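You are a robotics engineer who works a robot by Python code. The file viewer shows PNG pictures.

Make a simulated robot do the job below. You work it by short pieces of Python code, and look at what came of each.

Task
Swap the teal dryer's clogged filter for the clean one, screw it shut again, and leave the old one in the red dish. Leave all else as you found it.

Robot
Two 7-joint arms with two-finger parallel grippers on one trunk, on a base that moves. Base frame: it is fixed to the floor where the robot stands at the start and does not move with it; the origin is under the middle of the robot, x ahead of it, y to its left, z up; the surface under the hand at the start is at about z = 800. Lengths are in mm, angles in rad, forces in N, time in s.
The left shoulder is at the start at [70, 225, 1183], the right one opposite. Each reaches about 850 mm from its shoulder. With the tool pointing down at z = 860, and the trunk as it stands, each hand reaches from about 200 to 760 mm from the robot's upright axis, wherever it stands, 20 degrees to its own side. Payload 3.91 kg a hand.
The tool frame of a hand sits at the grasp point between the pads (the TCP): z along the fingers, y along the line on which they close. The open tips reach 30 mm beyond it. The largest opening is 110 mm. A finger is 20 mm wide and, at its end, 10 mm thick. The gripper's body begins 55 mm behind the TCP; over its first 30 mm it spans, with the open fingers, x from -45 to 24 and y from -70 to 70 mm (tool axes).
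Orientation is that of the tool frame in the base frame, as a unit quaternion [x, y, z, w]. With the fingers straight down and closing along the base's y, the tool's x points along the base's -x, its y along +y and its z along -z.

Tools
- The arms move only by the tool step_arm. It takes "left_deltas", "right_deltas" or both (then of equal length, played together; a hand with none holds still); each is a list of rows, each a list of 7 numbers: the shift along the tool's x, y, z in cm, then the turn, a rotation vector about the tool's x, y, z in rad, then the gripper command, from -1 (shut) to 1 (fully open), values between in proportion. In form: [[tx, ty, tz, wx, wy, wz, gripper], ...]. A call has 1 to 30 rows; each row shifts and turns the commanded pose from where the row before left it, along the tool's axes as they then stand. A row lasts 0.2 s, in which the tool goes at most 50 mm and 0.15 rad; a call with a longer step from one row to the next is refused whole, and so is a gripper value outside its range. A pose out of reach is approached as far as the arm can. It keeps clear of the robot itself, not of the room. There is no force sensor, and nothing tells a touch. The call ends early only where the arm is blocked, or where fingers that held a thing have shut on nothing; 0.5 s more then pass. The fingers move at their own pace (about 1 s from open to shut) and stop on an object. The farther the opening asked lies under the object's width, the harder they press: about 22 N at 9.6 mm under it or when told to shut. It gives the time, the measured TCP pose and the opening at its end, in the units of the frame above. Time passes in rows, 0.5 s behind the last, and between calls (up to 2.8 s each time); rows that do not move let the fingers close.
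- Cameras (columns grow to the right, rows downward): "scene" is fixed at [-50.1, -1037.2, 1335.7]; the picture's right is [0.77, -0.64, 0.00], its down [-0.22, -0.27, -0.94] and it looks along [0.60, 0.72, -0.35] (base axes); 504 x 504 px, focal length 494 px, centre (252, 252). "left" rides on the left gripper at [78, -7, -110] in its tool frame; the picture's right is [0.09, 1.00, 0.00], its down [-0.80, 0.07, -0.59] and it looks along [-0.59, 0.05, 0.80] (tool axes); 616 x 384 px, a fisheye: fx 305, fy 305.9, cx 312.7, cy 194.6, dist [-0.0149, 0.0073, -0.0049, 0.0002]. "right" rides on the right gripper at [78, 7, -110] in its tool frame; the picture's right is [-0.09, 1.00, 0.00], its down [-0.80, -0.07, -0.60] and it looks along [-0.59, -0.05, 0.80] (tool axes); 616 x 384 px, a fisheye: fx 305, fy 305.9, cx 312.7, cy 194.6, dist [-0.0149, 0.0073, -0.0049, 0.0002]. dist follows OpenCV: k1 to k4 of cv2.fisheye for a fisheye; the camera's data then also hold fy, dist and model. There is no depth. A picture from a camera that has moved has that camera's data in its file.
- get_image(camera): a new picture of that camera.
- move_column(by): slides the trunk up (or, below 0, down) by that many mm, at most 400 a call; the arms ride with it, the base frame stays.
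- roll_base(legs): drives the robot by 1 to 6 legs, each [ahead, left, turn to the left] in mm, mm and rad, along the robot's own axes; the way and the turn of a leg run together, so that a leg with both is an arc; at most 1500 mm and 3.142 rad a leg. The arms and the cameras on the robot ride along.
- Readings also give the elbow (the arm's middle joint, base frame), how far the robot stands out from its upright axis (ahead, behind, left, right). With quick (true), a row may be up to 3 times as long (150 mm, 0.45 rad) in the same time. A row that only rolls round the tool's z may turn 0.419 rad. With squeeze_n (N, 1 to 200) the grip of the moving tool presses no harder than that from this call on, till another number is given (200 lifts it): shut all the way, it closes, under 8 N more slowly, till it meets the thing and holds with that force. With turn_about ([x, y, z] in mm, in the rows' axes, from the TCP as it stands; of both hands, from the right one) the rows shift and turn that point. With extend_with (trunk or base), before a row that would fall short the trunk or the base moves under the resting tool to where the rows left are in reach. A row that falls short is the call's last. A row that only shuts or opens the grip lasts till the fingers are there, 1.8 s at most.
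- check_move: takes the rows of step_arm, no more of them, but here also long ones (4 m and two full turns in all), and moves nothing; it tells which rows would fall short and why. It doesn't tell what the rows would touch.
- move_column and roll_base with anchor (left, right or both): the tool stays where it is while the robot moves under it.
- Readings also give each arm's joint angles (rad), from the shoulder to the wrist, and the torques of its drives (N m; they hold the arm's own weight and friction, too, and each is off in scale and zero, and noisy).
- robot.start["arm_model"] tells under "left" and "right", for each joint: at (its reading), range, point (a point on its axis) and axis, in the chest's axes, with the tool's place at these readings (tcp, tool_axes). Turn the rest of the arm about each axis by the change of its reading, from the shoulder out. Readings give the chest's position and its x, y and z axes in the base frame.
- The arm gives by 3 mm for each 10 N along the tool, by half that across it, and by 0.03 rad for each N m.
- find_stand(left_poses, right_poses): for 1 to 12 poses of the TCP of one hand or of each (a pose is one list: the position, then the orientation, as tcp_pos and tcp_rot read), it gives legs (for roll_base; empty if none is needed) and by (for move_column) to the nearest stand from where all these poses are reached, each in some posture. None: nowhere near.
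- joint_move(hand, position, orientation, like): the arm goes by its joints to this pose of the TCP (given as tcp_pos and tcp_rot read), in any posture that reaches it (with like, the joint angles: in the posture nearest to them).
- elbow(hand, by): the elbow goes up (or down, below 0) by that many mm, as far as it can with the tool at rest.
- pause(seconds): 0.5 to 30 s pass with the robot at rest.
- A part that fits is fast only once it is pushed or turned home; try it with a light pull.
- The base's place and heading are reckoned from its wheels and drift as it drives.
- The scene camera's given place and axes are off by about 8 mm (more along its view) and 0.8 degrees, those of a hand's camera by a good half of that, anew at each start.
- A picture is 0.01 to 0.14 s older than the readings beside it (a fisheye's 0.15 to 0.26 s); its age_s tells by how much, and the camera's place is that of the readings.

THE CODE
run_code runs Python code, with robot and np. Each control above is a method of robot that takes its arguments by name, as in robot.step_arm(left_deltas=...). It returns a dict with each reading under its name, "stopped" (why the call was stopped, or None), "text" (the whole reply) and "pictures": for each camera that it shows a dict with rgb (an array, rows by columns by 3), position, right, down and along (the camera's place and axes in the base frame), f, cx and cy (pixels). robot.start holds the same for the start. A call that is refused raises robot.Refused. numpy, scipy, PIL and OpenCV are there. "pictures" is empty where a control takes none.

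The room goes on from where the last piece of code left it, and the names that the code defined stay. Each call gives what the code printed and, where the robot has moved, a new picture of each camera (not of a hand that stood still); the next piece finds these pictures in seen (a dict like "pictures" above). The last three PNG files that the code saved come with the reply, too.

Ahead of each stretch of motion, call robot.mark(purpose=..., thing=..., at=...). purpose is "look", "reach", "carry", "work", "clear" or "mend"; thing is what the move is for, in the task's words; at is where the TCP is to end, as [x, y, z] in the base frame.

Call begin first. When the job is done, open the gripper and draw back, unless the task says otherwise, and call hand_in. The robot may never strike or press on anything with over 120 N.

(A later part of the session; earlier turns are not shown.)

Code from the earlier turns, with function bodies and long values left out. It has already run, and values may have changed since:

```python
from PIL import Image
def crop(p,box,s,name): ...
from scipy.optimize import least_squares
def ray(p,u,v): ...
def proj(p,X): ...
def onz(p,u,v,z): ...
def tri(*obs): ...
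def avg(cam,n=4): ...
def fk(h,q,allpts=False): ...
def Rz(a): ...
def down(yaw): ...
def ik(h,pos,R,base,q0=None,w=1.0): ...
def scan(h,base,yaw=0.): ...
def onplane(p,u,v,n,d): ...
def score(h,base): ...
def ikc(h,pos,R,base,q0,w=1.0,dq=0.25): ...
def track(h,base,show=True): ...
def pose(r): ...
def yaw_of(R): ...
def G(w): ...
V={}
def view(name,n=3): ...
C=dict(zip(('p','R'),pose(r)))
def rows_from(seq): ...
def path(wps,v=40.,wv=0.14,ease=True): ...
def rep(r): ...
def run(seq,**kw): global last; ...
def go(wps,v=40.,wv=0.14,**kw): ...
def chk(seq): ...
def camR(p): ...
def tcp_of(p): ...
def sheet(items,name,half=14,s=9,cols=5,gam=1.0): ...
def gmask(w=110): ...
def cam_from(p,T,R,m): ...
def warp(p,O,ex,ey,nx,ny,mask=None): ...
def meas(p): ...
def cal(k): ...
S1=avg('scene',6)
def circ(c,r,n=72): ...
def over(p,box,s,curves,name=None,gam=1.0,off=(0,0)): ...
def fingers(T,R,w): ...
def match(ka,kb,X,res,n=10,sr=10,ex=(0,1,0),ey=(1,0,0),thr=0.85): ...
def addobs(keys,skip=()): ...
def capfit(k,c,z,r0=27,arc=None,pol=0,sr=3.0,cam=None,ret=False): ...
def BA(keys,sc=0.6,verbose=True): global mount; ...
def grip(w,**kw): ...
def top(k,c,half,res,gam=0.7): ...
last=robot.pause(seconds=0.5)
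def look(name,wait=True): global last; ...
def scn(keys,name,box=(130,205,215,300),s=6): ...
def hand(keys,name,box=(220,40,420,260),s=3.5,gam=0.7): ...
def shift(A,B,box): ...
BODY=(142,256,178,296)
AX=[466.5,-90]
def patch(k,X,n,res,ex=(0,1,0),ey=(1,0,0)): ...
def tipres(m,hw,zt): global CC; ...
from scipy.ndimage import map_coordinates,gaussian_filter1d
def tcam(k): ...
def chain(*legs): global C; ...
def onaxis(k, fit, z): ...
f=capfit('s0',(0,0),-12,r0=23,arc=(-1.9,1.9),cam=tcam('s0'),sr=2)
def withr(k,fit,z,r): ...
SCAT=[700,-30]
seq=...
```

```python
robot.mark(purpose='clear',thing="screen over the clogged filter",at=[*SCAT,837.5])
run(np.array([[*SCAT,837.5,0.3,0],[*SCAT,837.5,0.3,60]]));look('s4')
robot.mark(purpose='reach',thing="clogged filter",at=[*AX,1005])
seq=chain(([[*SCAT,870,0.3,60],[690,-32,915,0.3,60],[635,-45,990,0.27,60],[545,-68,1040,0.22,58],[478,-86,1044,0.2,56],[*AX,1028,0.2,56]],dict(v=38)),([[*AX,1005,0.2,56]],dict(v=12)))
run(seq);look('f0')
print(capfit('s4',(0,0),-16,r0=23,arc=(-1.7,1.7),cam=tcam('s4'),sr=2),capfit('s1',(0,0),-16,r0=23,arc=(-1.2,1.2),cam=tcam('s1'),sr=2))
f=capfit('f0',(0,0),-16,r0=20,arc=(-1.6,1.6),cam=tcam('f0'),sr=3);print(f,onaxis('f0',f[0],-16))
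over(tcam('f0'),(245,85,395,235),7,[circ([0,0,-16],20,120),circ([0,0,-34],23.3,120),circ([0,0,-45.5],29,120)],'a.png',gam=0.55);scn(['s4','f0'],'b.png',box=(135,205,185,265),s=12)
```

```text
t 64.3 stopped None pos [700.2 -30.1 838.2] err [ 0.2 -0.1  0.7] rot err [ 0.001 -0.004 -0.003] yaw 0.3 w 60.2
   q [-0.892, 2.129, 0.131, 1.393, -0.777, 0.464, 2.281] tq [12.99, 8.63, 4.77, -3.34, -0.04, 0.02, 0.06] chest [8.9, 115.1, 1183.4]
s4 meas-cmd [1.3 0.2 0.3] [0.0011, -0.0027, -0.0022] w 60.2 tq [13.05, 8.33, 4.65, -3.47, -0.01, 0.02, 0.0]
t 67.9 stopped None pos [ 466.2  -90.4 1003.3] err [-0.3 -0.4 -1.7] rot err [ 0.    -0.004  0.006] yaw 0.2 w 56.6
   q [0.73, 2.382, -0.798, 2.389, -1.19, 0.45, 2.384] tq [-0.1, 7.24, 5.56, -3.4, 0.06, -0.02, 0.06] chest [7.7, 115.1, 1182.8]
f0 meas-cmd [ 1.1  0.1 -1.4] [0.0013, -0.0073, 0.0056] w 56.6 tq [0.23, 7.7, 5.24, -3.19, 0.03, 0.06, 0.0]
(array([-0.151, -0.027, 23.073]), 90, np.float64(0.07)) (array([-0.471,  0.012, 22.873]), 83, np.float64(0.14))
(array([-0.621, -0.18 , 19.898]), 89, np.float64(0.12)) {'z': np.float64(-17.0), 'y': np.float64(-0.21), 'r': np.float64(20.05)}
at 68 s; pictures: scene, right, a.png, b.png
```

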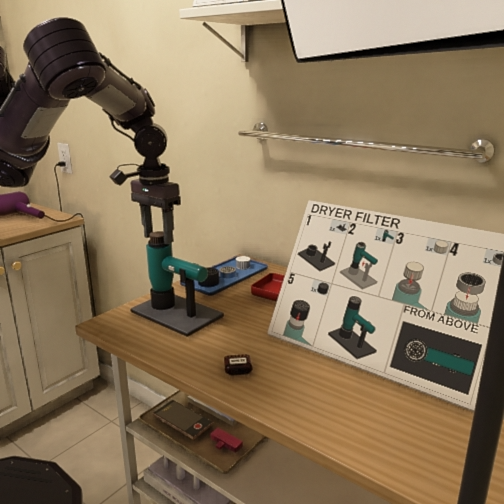

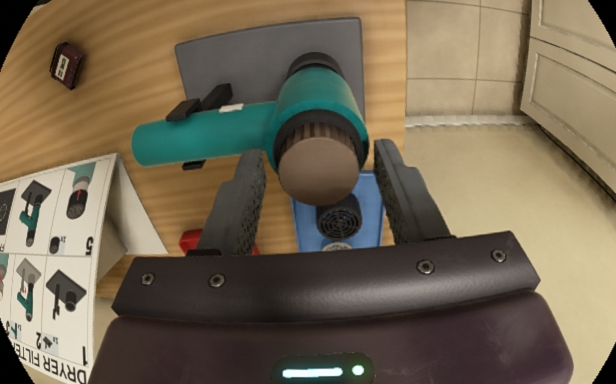

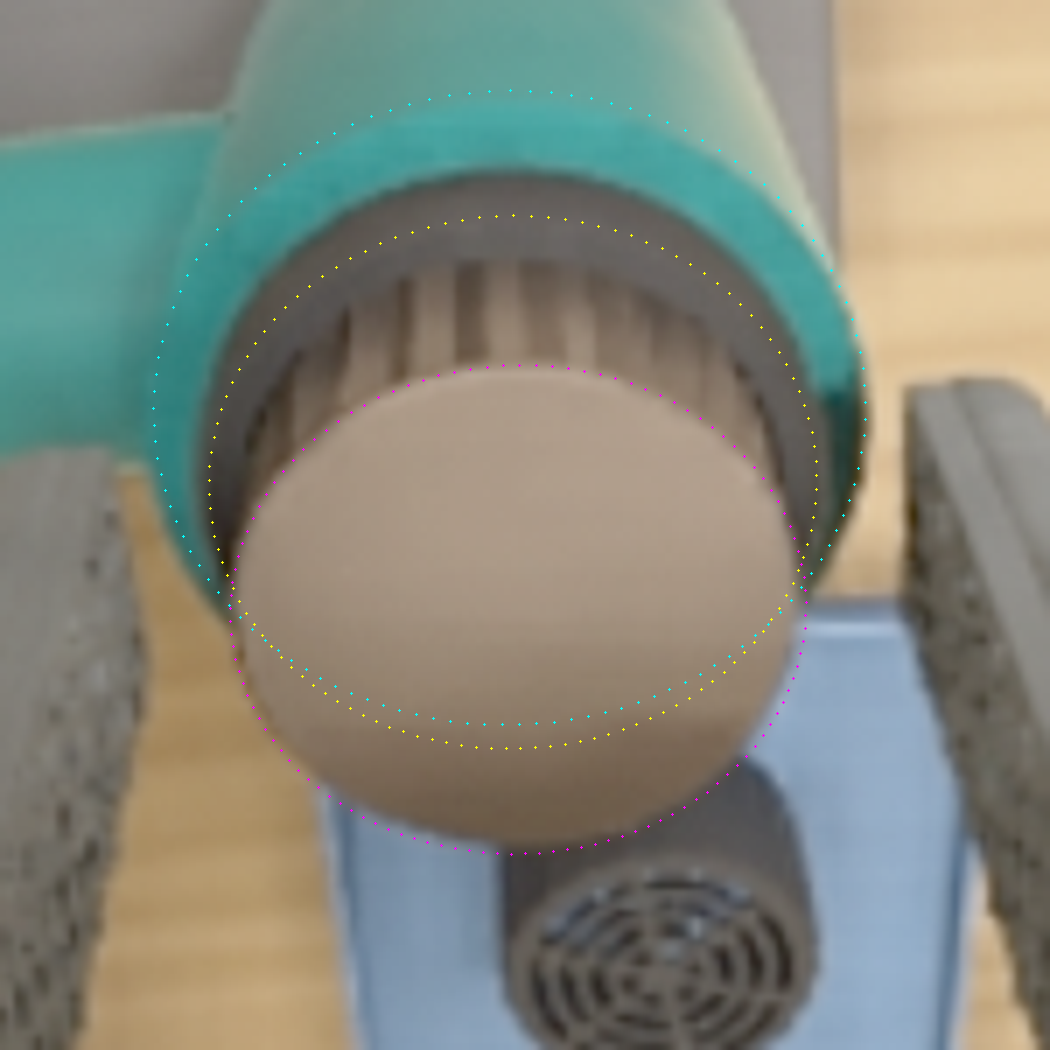

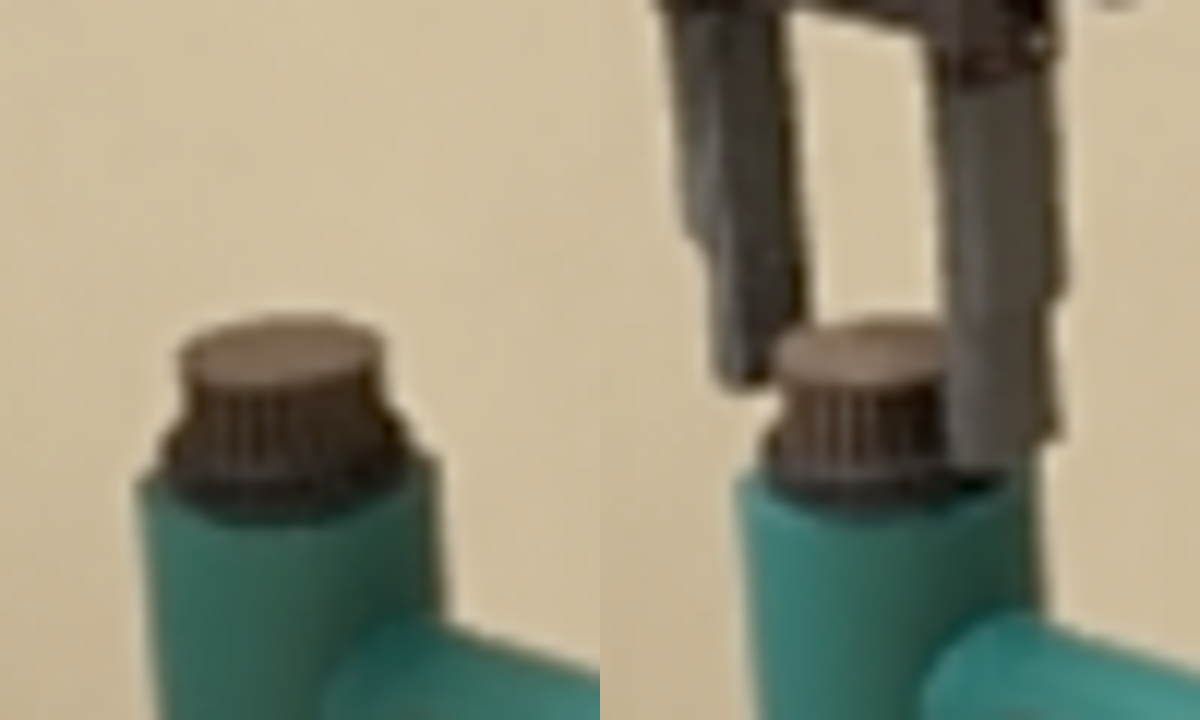

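```python
robot.mark(purpose='reach',thing="clogged filter",at=[*AX,1005])
grip(0);look('f1')
robot.mark(purpose='carry',thing="clogged filter",at=[740,-196,846])
run(chain(([[*AX,1013,0.2,0]],dict(v=4,ease=False)),([[*AX,1028,0.2,0]],dict(v=8))));look('f2')
print('body shift',shift(S1,V['f2']['S'],BODY))
for k in ('f1','f2'): print(capfit(k,(0,0),-16.6,r0=20,arc=(-1.2,1.2),cam=tcam(k),sr=2))
hand(['f0','f1','f2'],'a.png',box=(240,60,400,230),s=3.3);scn(['s4','f1','f2'],'b.png',box=(135,200,185,265),s=10)
Image.fromarray(np.hstack([top(k,[740,-196,822],100,0.5,1.0) for k in ('v1','g7','c1','s4')])).save('c.png')
```

```text
t 69.6 stopped None pos [ 466.   -90.2 1003.1] err [-0.5 -0.2 -1.9] rot err [-0.002 -0.     0.004] yaw 0.2 w 38.3
   q [0.716, 2.386, -0.796, 2.388, -1.178, 0.452, 2.386] tq [1.1, 8.38, 5.49, -3.31, 0.01, 0.04, 0.01] chest [7.7, 114.9, 1182.1]
f1 meas-cmd [ 0.5  0.3 -1.3] [-0.0003, -0.001, 0.0049] w 38.3 tq [0.5, 8.33, 5.41, -3.32, 0.02, 0.07, 0.01]
t 71.4 stopped None pos [ 467.2  -87.8 1027.9] err [ 0.7  2.2 -0.1] rot err [ 0.    -0.002  0.004] yaw 0.2 w 38.3
   q [0.723, 2.417, -0.723, 2.374, -1.225, 0.532, 2.374] tq [-0.02, 7.63, 5.36, -3.87, 0.0, 0.1, 0.0] chest [7.6, 115.0, 1182.1]
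f2 meas-cmd [ 1.2  1.8 -0.9] [-0.0006, -0.0009, 0.0037] w 38.3 tq [0.3, 7.38, 5.16, -3.51, 0.05, 0.03, 0.04]
body shift (array([0.27, 0.03], dtype=float32), 0.999)
(array([ 1.044, -0.046, 20.022]), 64, np.float64(0.12))
(array([ 1.09 ,  0.104, 20.05 ]), 67, np.float64(0.12))
at 72 s; pictures: scene, right, a.png, b.png, c.png
```

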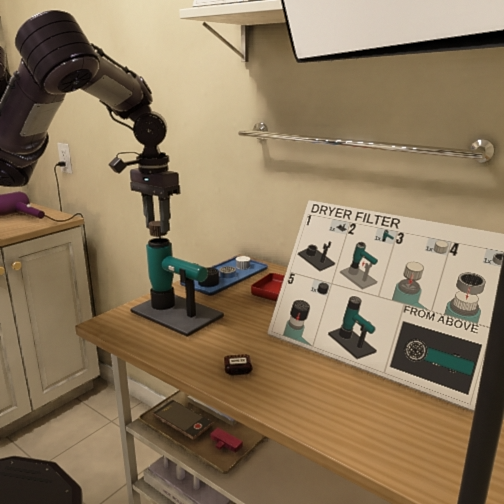

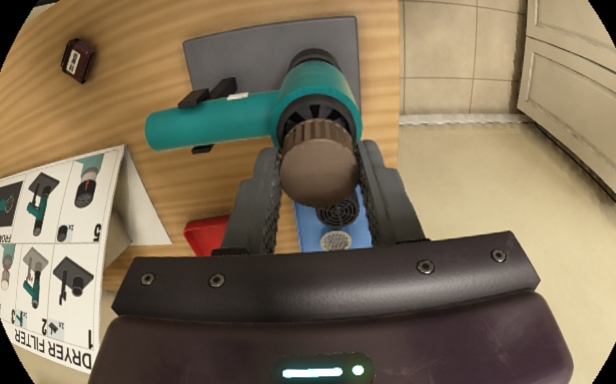

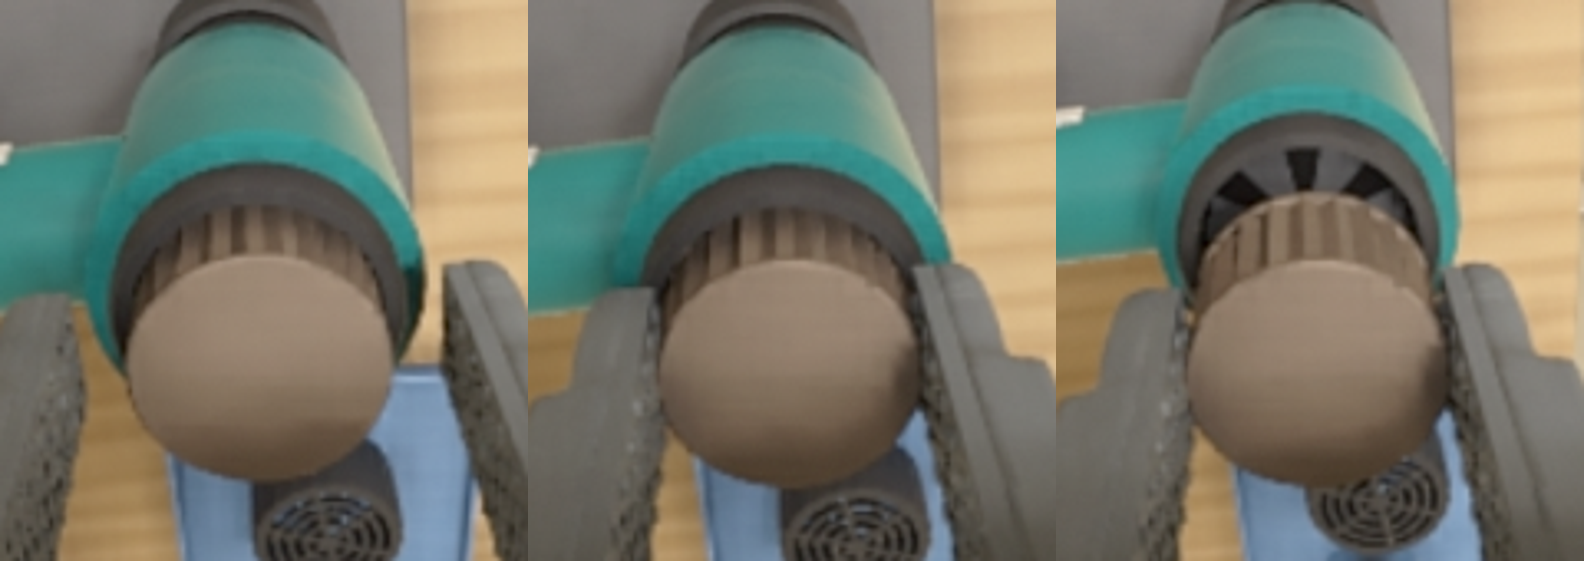

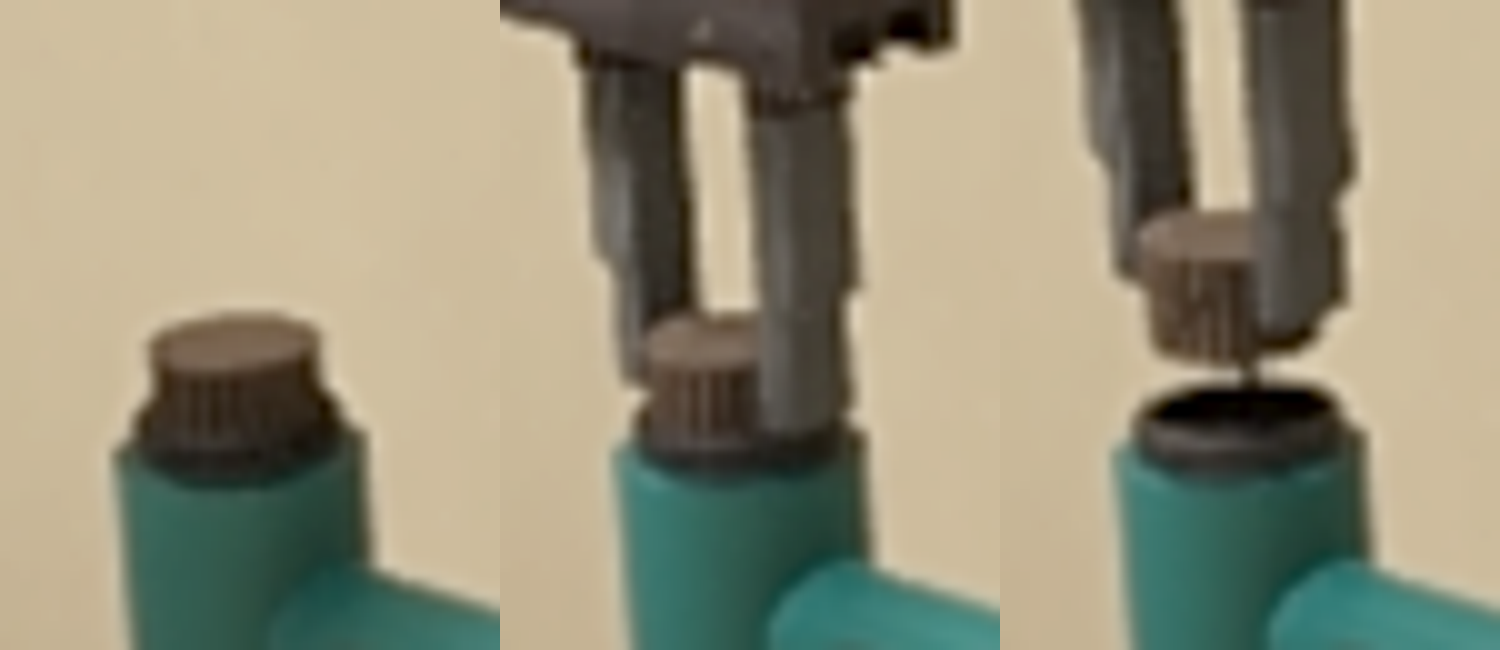

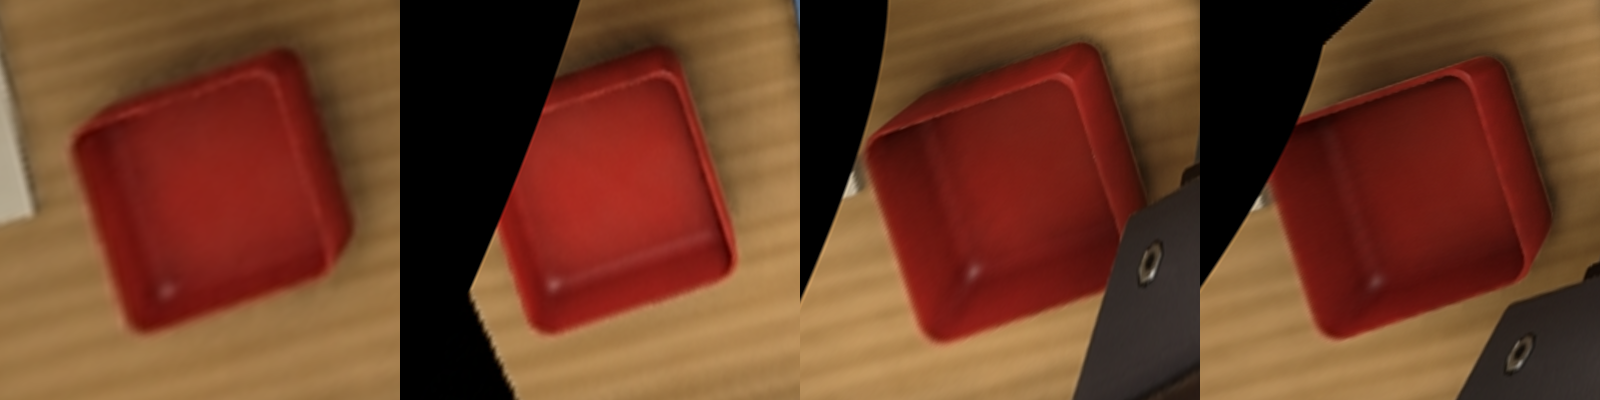

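```python
S3=avg('scene',10)
a=Image.fromarray(S3['rgb']).crop((143,218,178,252)).resize((700,680),Image.NEAREST)
b=Image.fromarray(seen['scene']['rgb']).crop((143,218,178,252)).resize((700,680),Image.NEAREST)
Image.fromarray(np.hstack([a,b])).save('a.png')
print(S3['rgb'][234:241,155:165,0])
over(tcam('f2'),(265,80,375,160),10,[circ([1,0,-16.6],20,120),circ([1,0,-42],19.5,120)],'b.png',gam=0.55)
```

```text
[[ 64  44  56  34  36  29  24  23  21  30]
 [ 71  47  56  34  35  39  69  79  98 111]
 [118  87  81  72  40  70 144 164 200 202]
 [177 150 144 136  65  60 127 142 166 179]
 [ 88  74  70  66  27  21  54  60  70  80]
 [  2   1   1   2   1   1   2   1   1   1]
 [  1   2   2   2   3   3   3   3   3   3]]
at 72 s; pictures: a.png, b.png
```

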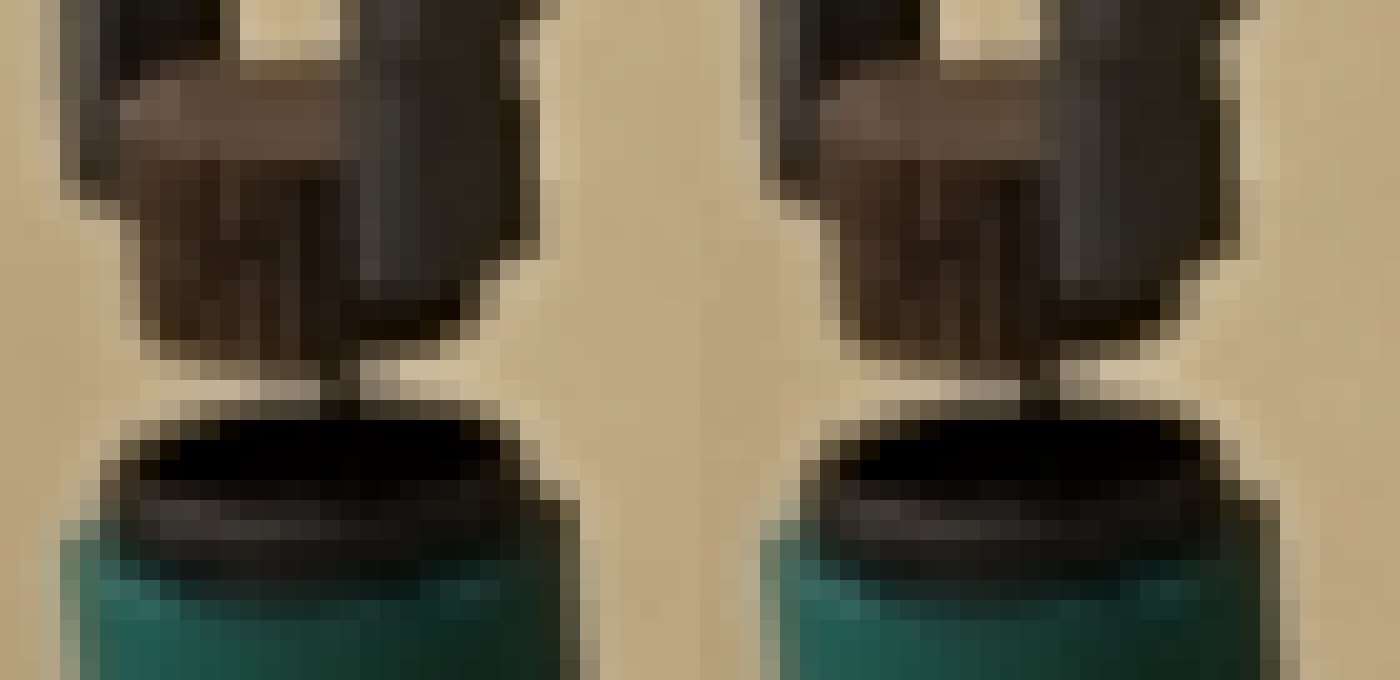

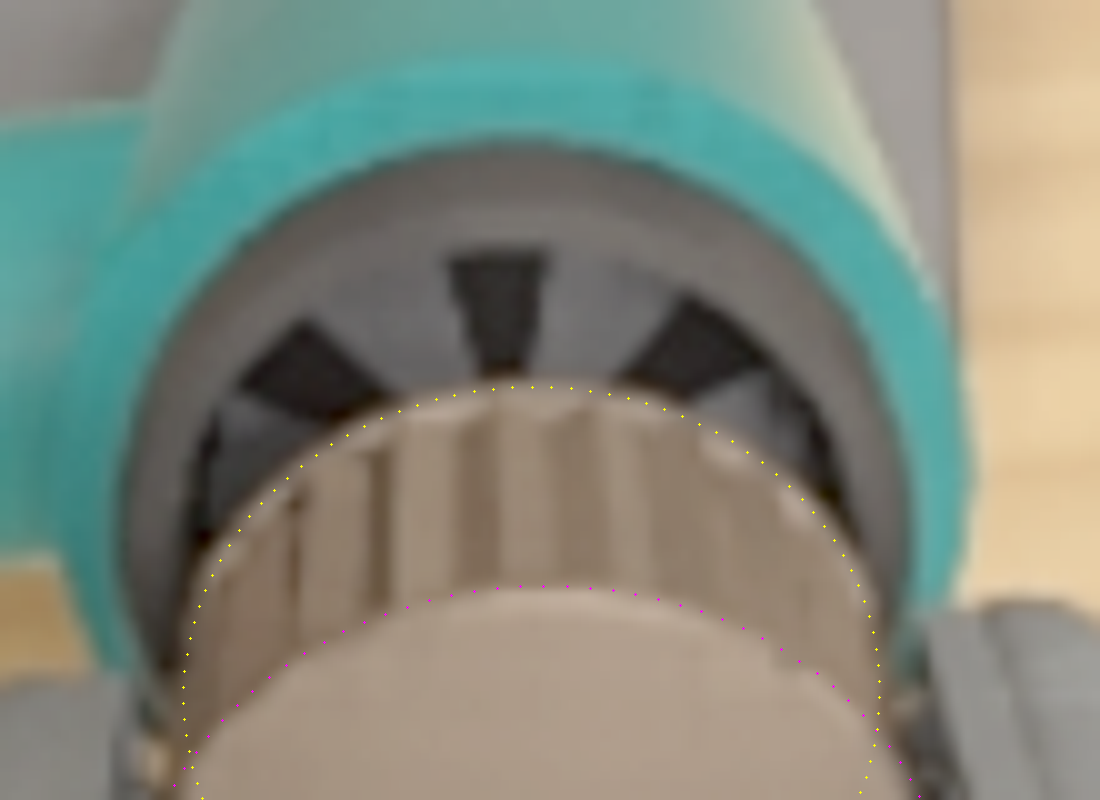

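```python
base=(3.4,114.5,0.685,1182.5)
q=np.array(last['right_joint angles']);cur=C['p'].copy()
for p in [[560,-130,1025],[700,-185,930],[736,-194,846],[740,-170,890],[768,-40,890],[768.5,-12,846]]:
    for s in np.linspace(0,1,7)[1:]: q,e,m=ikc('right',cur+(np.array(p)-cur)*s,down(0.3),base,q,w=3)
    cur=np.array(p,float);T,R,pts=fk('right',q,True);W=[Rz(base[2])@x+[base[0]+4,base[1],base[3]] for x in pts]
    print(p,round(e,1),q.round(2),'elbow',W[3].round(),'j5',W[4].round(),'j6',W[5].round())
DISH=[736,-194]
chk([[560,-130,1025,.25,0],[700,-185,930,.3,0],[*DISH,846,.33,0],[*DISH,885,.33,52],[760,-60,890,.25,56],[768.5,-12,875,.2,56],[768.5,-12,846,.2,56]])
```

```text
[560, -130, 1025] 0.0 [ 0.42  2.31 -0.68  1.98 -1.16  0.55  2.07] elbow [ 295. -237. 1365.] j5 [ 532. -103. 1279.] j6 [ 560. -130. 1215.]
[700, -185, 930] 0.0 [-0.36  2.07 -0.38  1.29 -0.92  0.65  1.89] elbow [ 419. -184. 1305.] j5 [ 674. -148. 1180.] j6 [ 700. -185. 1120.]
[736, -194, 846] 0.1 [-0.92  2.09 -0.23  1.07 -0.48  0.77  2.15] elbow [ 465. -140. 1257.] j5 [ 696. -161. 1090.] j6 [ 736. -194. 1036.]
[740, -170, 890] 0.0 [-0.78  2.12 -0.19  1.11 -0.7   0.76  2.04] elbow [ 457. -141. 1278.] j5 [ 704. -133. 1134.] j6 [ 740. -170. 1080.]
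[768, -40, 890] 0.1 [-1.    2.34 -0.    1.08 -0.6   0.81  2.35] elbow [ 481.  -68. 1279.] j5 [ 720.  -14. 1132.] j6 [ 768.  -40. 1080.]
[768.5, -12, 846] 0.2 [-1.15  2.4   0.01  1.05 -0.42  0.8   2.52] elbow [ 491.  -42. 1256.] j5 [ 717.    5. 1088.] j6 [ 768.  -12. 1036.]
every row is in reach
at 72 s; pictures: scene
```

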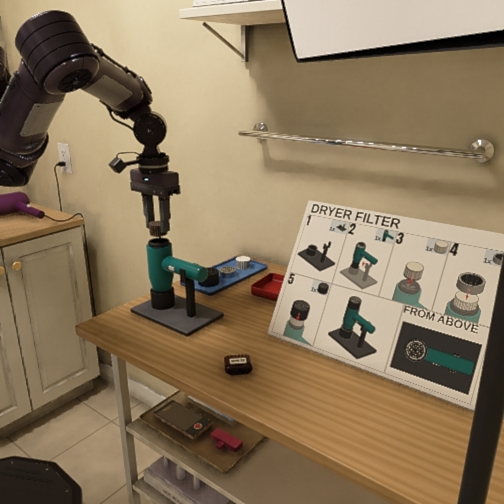

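```python
DISH=[737,-189]
robot.mark(purpose='carry',thing="clogged filter",at=[*DISH,846.5])
seq=chain(([[490,-97,1036,0.21,0],[570,-125,1022,0.25,0],[685,-170,950,0.31,0],[733,-188,895,0.33,0],[*DISH,862,0.33,0]],dict(v=36)),([[*DISH,846.5,0.33,0]],dict(v=6)))
run(seq);look('f3')
scn(['f3'],'b.png',box=(135,170,335,310),s=6)
```

```text
t 75.6 stopped None pos [ 738.1 -188.6  848.2] err [1.1 0.4 1.7] rot err [-0.001 -0.004  0.004] yaw 0.33 w 38.3
   q [-0.908, 1.979, 0.019, 1.023, -0.815, 0.656, 1.854] tq [10.38, 10.88, 3.39, -4.64, -0.06, -0.04, -0.03] chest [8.7, 114.2, 1183.7]
f3 meas-cmd [1.9 1.  1.1] [0.0002, -0.0018, 0.0013] w 38.3 tq [9.35, 11.52, 3.62, -5.31, 0.02, 0.07, -0.02]
at 76 s; pictures: scene, right, b.png
```

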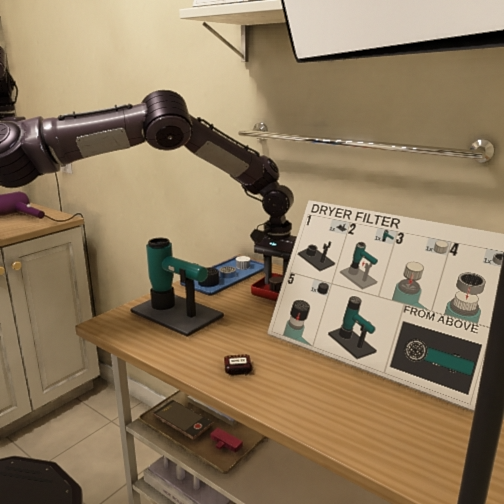

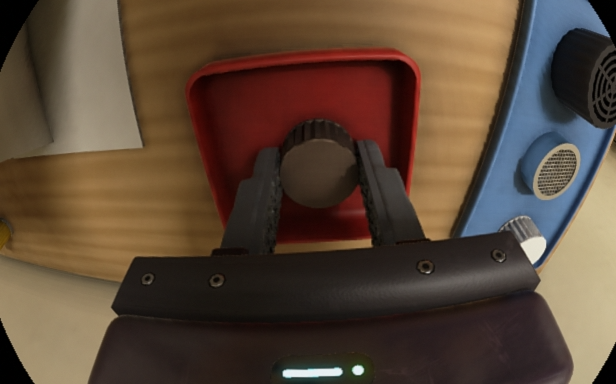

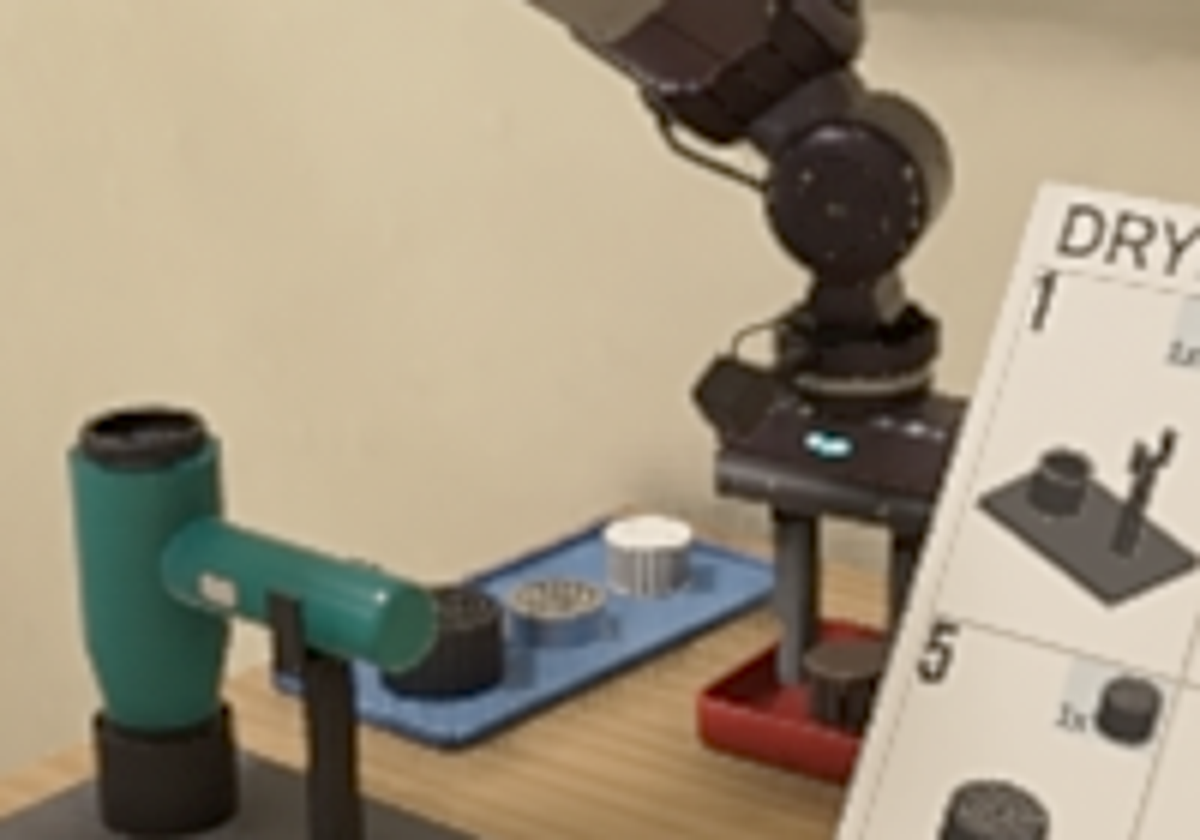

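```python
robot.mark(purpose='clear',thing="clogged filter",at=[*DISH,847.5])
run(np.array([[*DISH,847.5,0.33,0],[*DISH,847.5,0.33,52]]))
NF=[768.2,-11.9]
robot.mark(purpose='reach',thing="clean filter",at=[*NF,846.5])
seq=chain(([[*DISH,872,0.33,52],[741,-170,886,0.32,53],[762,-50,886,0.24,58],[*NF,872,0.2,58]],dict(v=28)),([[*NF,872,0.2,58]],{}))
run(seq);look('n0')
zt=830.2-meas(V['n0'])[0][2]
f=capfit('n0',(0,0),zt,r0=20,arc=(-3.1,3.1),cam=tcam('n0'),sr=4,pol=-1);print(zt,f,withr('n0',f[0],zt,20.0))
over(tcam('n0'),(245,75,395,225),6,[circ([0,0,zt],20,120),circ([0,0,zt-26],19.5,120)],'a.png',gam=0.8);scn(['n0'],'b.png',box=(135,110,335,310),s=5)
```

```text
t 76.9 stopped None pos [ 737.4 -188.4  850.1] err [0.4 0.6 2.6] rot err [ 0.    -0.002  0.004] yaw 0.33 w 52.6
   q [-0.908, 1.981, 0.019, 1.023, -0.817, 0.658, 1.854] tq [10.39, 11.08, 3.75, -4.72, 0.04, 0.05, 0.02] chest [8.6, 114.2, 1183.7]
t 79.6 stopped None pos [769.  -13.3 874. ] err [ 0.8 -1.4  2. ] rot err [ 0.005 -0.006 -0.002] yaw 0.2 w 58.0
   q [-1.112, 2.257, 0.318, 1.021, -0.88, 0.677, 2.262] tq [14.8, 6.61, 3.51, -5.01, 0.12, 0.12, -0.02] chest [8.6, 115.0, 1182.1]
n0 meas-cmd [ 1.5 -1.5  2.1] [0.004, -0.0042, -0.001] w 58.0 tq [15.49, 6.11, 3.62, -4.83, 0.06, 0.06, 0.02]
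-43.87698550418065 (array([-0.052,  1.705, 19.691]), 90, np.float64(0.08)) [  1.19   1.68 -46.27]
at 80 s; pictures: scene, right, a.png, b.png
```

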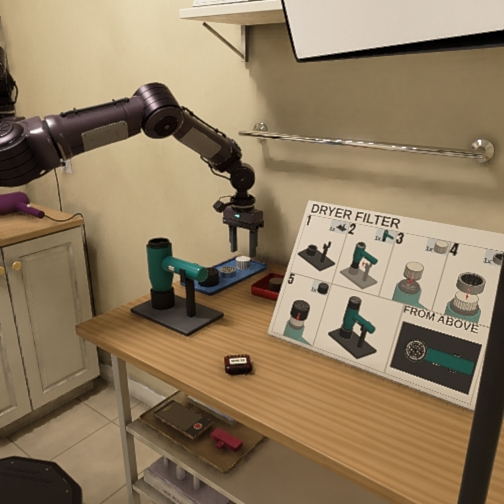

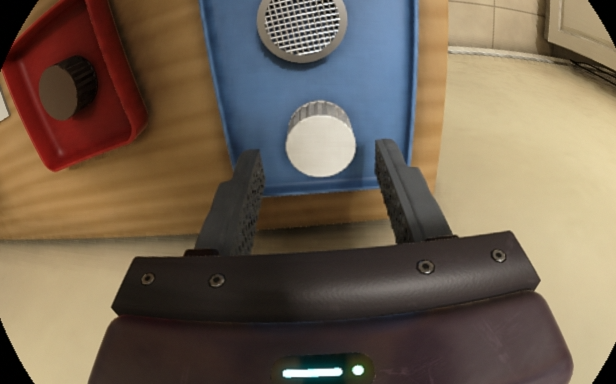

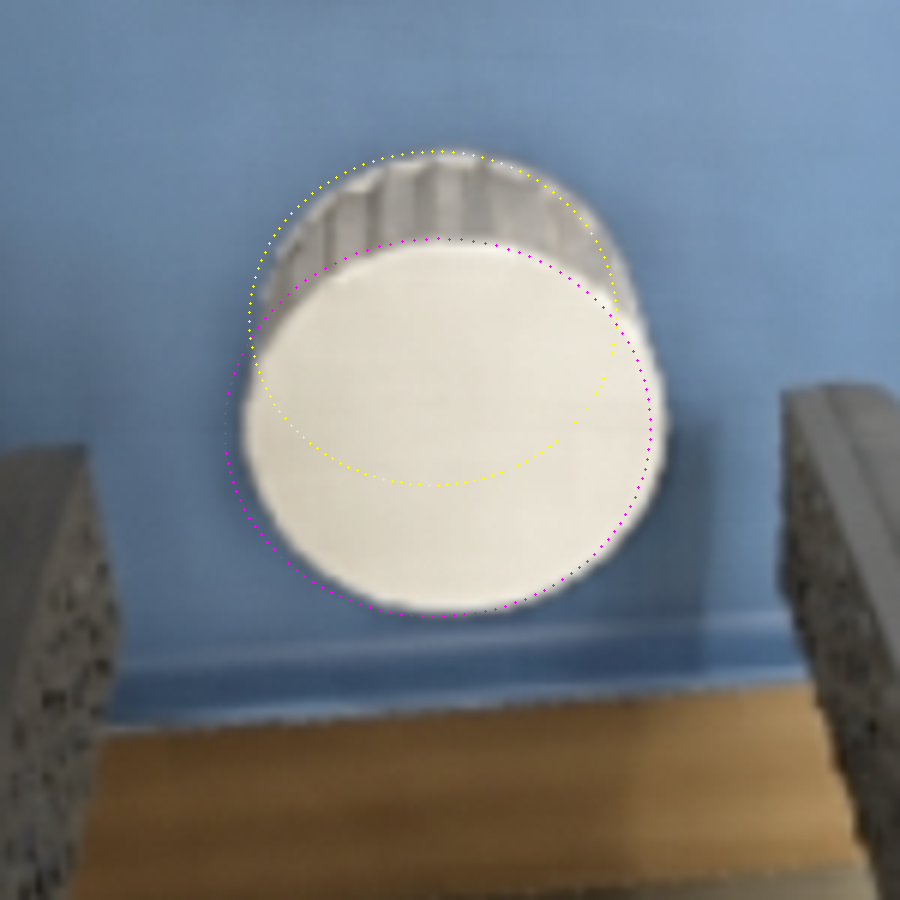

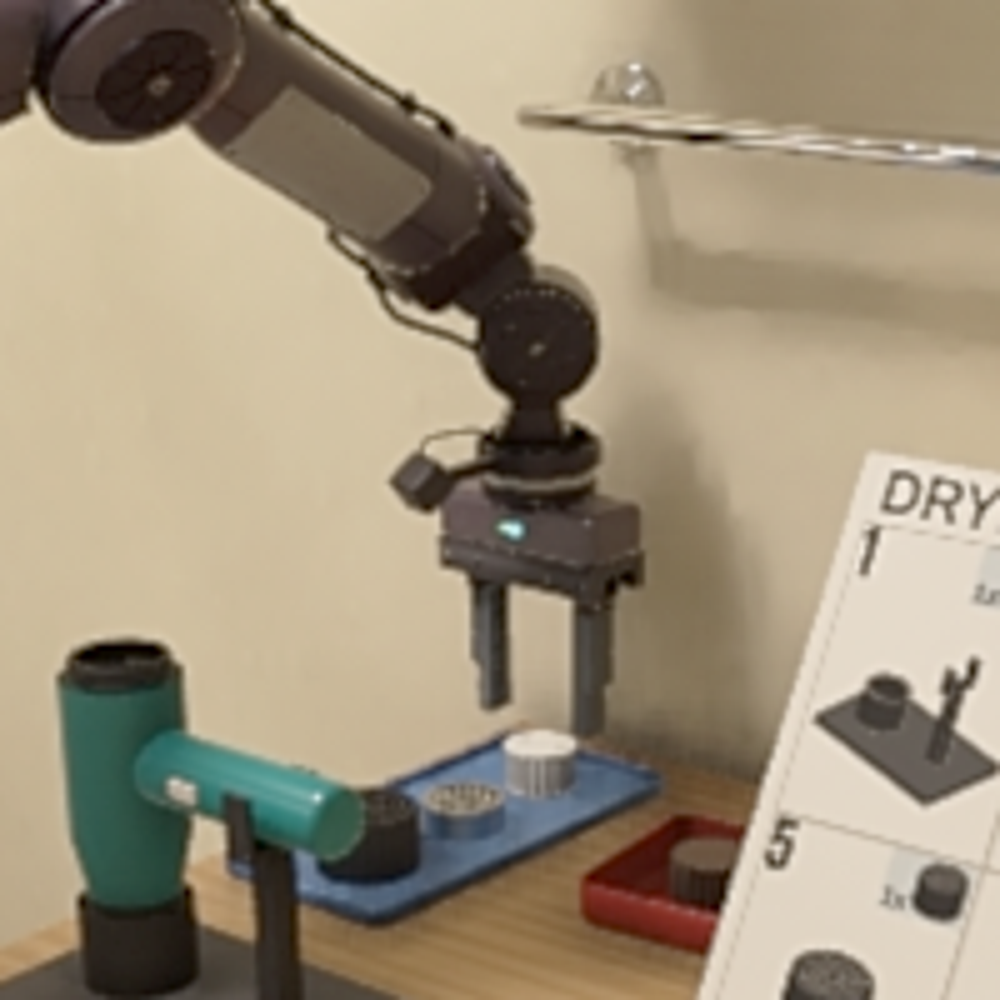

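```python
NF=[768.5,-10.7]
robot.mark(purpose='reach',thing="clean filter",at=[*NF,843.5])
go([[*NF,843.5,0.2,52]],v=12);look('n1')
f=capfit('n1',(0,0),-16.6,r0=20,arc=(-3.1,3.1),cam=tcam('n1'),sr=4,pol=-1);c=withr('n1',f[0],-16.6,19.95);print(f,c)
if np.hypot(c[0],c[1])<2.0:
    grip(0);look('n2')
    f=capfit('n2',(0,0),-16.6,r0=20,arc=(-3.1,3.1),cam=tcam('n2'),sr=4,pol=-1);print(f,withr('n2',f[0],-16.6,19.95))
    hand(['f2','n1','n2'],'a.png',box=(250,95,390,225),s=3.7)
```

```text
t 81.1 stopped None pos [769.8 -13.  844.1] err [ 1.3 -2.3  0.6] rot err [ 0.004  0.    -0.002] yaw 0.2 w 53.1
   q [-1.141, 2.337, 0.12, 1.049, -0.579, 0.749, 2.491] tq [15.91, 5.83, 2.27, -5.39, 0.11, 0.04, 0.05] chest [8.6, 115.2, 1182.5]
n1 meas-cmd [ 1.5 -1.6  1.3] [0.0044, -0.0012, -0.0019] w 53.1 tq [15.86, 5.1, 2.46, -5.56, -0.07, 0.04, -0.01]
(array([ 0.153, -0.109, 19.982]), 90, np.float64(0.1)) [  0.02  -0.1  -16.4 ]
t 83.5 stopped None pos [769.3 -13.3 844.4] err [ 0.8 -2.6  0.9] rot err [ 0.005 -0.006  0.   ] yaw 0.2 w 38.5
   q [-1.14, 2.337, 0.122, 1.052, -0.583, 0.742, 2.489] tq [13.63, 4.99, 2.34, -4.51, -0.07, 0.19, -0.01] chest [8.2, 115.2, 1182.5]
n2 meas-cmd [ 1.4 -1.3  1.5] [0.0042, -0.0033, 0.0003] w 38.5 tq [13.63, 5.27, 2.23, -4.66, -0.04, 0.21, 0.0]
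(array([-0.433,  0.096, 19.824]), 90, np.float64(0.13)) [  0.07   0.08 -17.4 ]
at 84 s; pictures: scene, right, a.png
```

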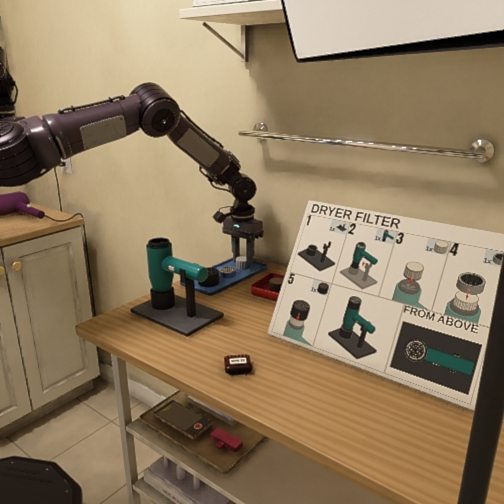

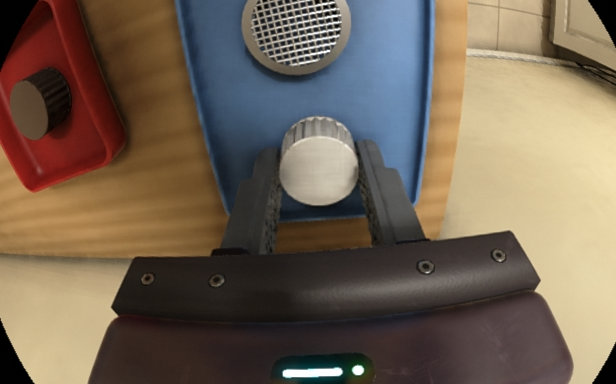

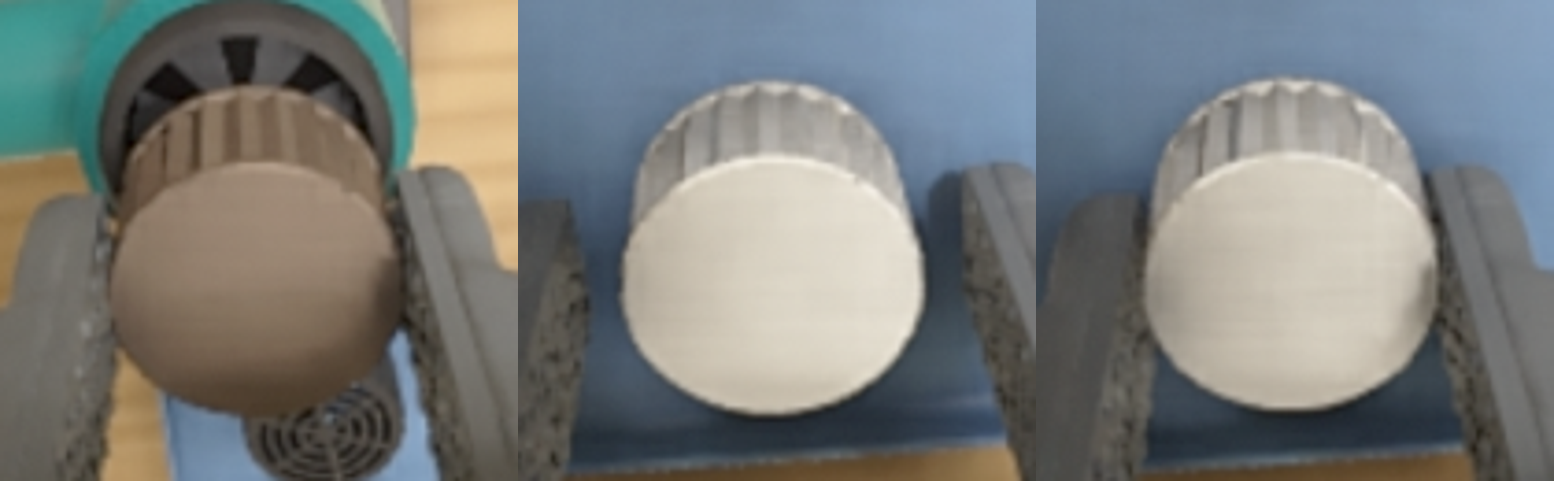

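```python
robot.mark(purpose='carry',thing="clean filter",at=[*AX,1005])
seq=chain(([[*NF,852,0.2,0]],dict(v=9,ease=False)),([[762,-12,874,0.2,0],[700,-28,925,0.2,0],[610,-53,1000,0.2,0],[530,-73,1036,0.2,0],[476,-87.5,1039,0.2,0],[*AX,1028,0.2,0]],dict(v=34)),([[*AX,1018,0.2,0]],dict(v=6)))
run(seq);look('n3')
f=capfit('n3',(0,0),-17,r0=20,arc=(-3.1,3.1),cam=tcam('n3'),sr=3,pol=-1);print(f,withr('n3',f[0],-17,19.95))
def neck(k,zb=958.5,r=23.0):
    z=zb-(V[k]['cmd'][0][2]-1.1);cam=tcam(k);a=V[k]['rgb'].astype(float)
    ch=np.repeat((a[...,1:2]+a[...,2:3])/2*1.5-a[...,0:1]*0.5,3,2)
    pts=[];rr=np.arange(r-4,r+4,0.05)
    for A in np.pi+np.linspace(-1.25,1.25,80):
        X=np.c_[rr*np.cos(A),rr*np.sin(A),np.full(len(rr),z)];uv=proj(cam,X)
        g=gaussian_filter1d(map_coordinates(ch[:,:,0],[uv[:,1],uv[:,0]],order=1),5,order=1);pts.append(X[g.argmax()])
    pts=np.array(pts)
    s=least_squares(lambda x:np.hypot(pts[:,0]-x[0],pts[:,1]-x[1])-r,[0,0],loss='cauchy',f_scale=0.3)
    s2=least_squares(lambda x:np.hypot(pts[:,0]-x[0],pts[:,1]-x[1])-x[2],[0,0,r],loss='cauchy',f_scale=0.3)
    return s.x.round(2),s2.x.round(2),np.median(np.abs(s2.fun)).round(2)
for k in ('s0','s1','s2','f0','f1','f2','n3'): print(k,neck(k,r=23.3))
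hand(['f2','n3'],'a.png',box=(260,80,380,180),s=6.5,gam=0.6);scn(['f1','f2','n3'],'b.png',box=(138,210,180,258),s=12)
```

```text
t 87.3 stopped None pos [ 465.3  -89.9 1015.8] err [-1.2  0.1 -2.2] rot err [ 0.    -0.002 -0.004] yaw 0.2 w 38.5
   q [0.74, 2.396, -0.764, 2.382, -1.223, 0.492, 2.377] tq [0.47, 7.68, 5.02, -3.5, 0.12, -0.04, 0.02] chest [7.1, 114.6, 1182.8]
n3 meas-cmd [-0.1  0.  -1.1] [0.0019, -0.0016, -0.0028] w 38.5 tq [0.22, 7.95, 5.55, -3.33, 0.05, 0.09, -0.02]
(array([-0.216,  0.122, 19.898]), 90, np.float64(0.13)) [ -0.01   0.11 -17.33]
s0 (array([0.4 , 0.44]), array([ 2.46,  0.44, 25.13]), np.float64(0.05))
s1 (array([-0.8 ,  0.53]), array([ 1.21,  0.61, 25.05]), np.float64(0.05))
s2 (array([-0.14,  0.42]), array([ 1.9 ,  0.44, 25.07]), np.float64(0.07))
f0 (array([ 0.18, -0.3 ]), array([ 2.33, -0.31, 25.2 ]), np.float64(0.05))
f1 (array([ 0.58, -0.16]), array([ 2.71, -0.3 , 25.19]), np.float64(0.06))
f2 (array([-1.21, -0.59]), array([ 0.66, -0.58, 24.93]), np.float64(0.05))
n3 (array([0.84, 0.6 ]), array([ 2.87,  0.66, 25.11]), np.float64(0.06))
at 88 s; pictures: scene, right, a.png, b.png
```

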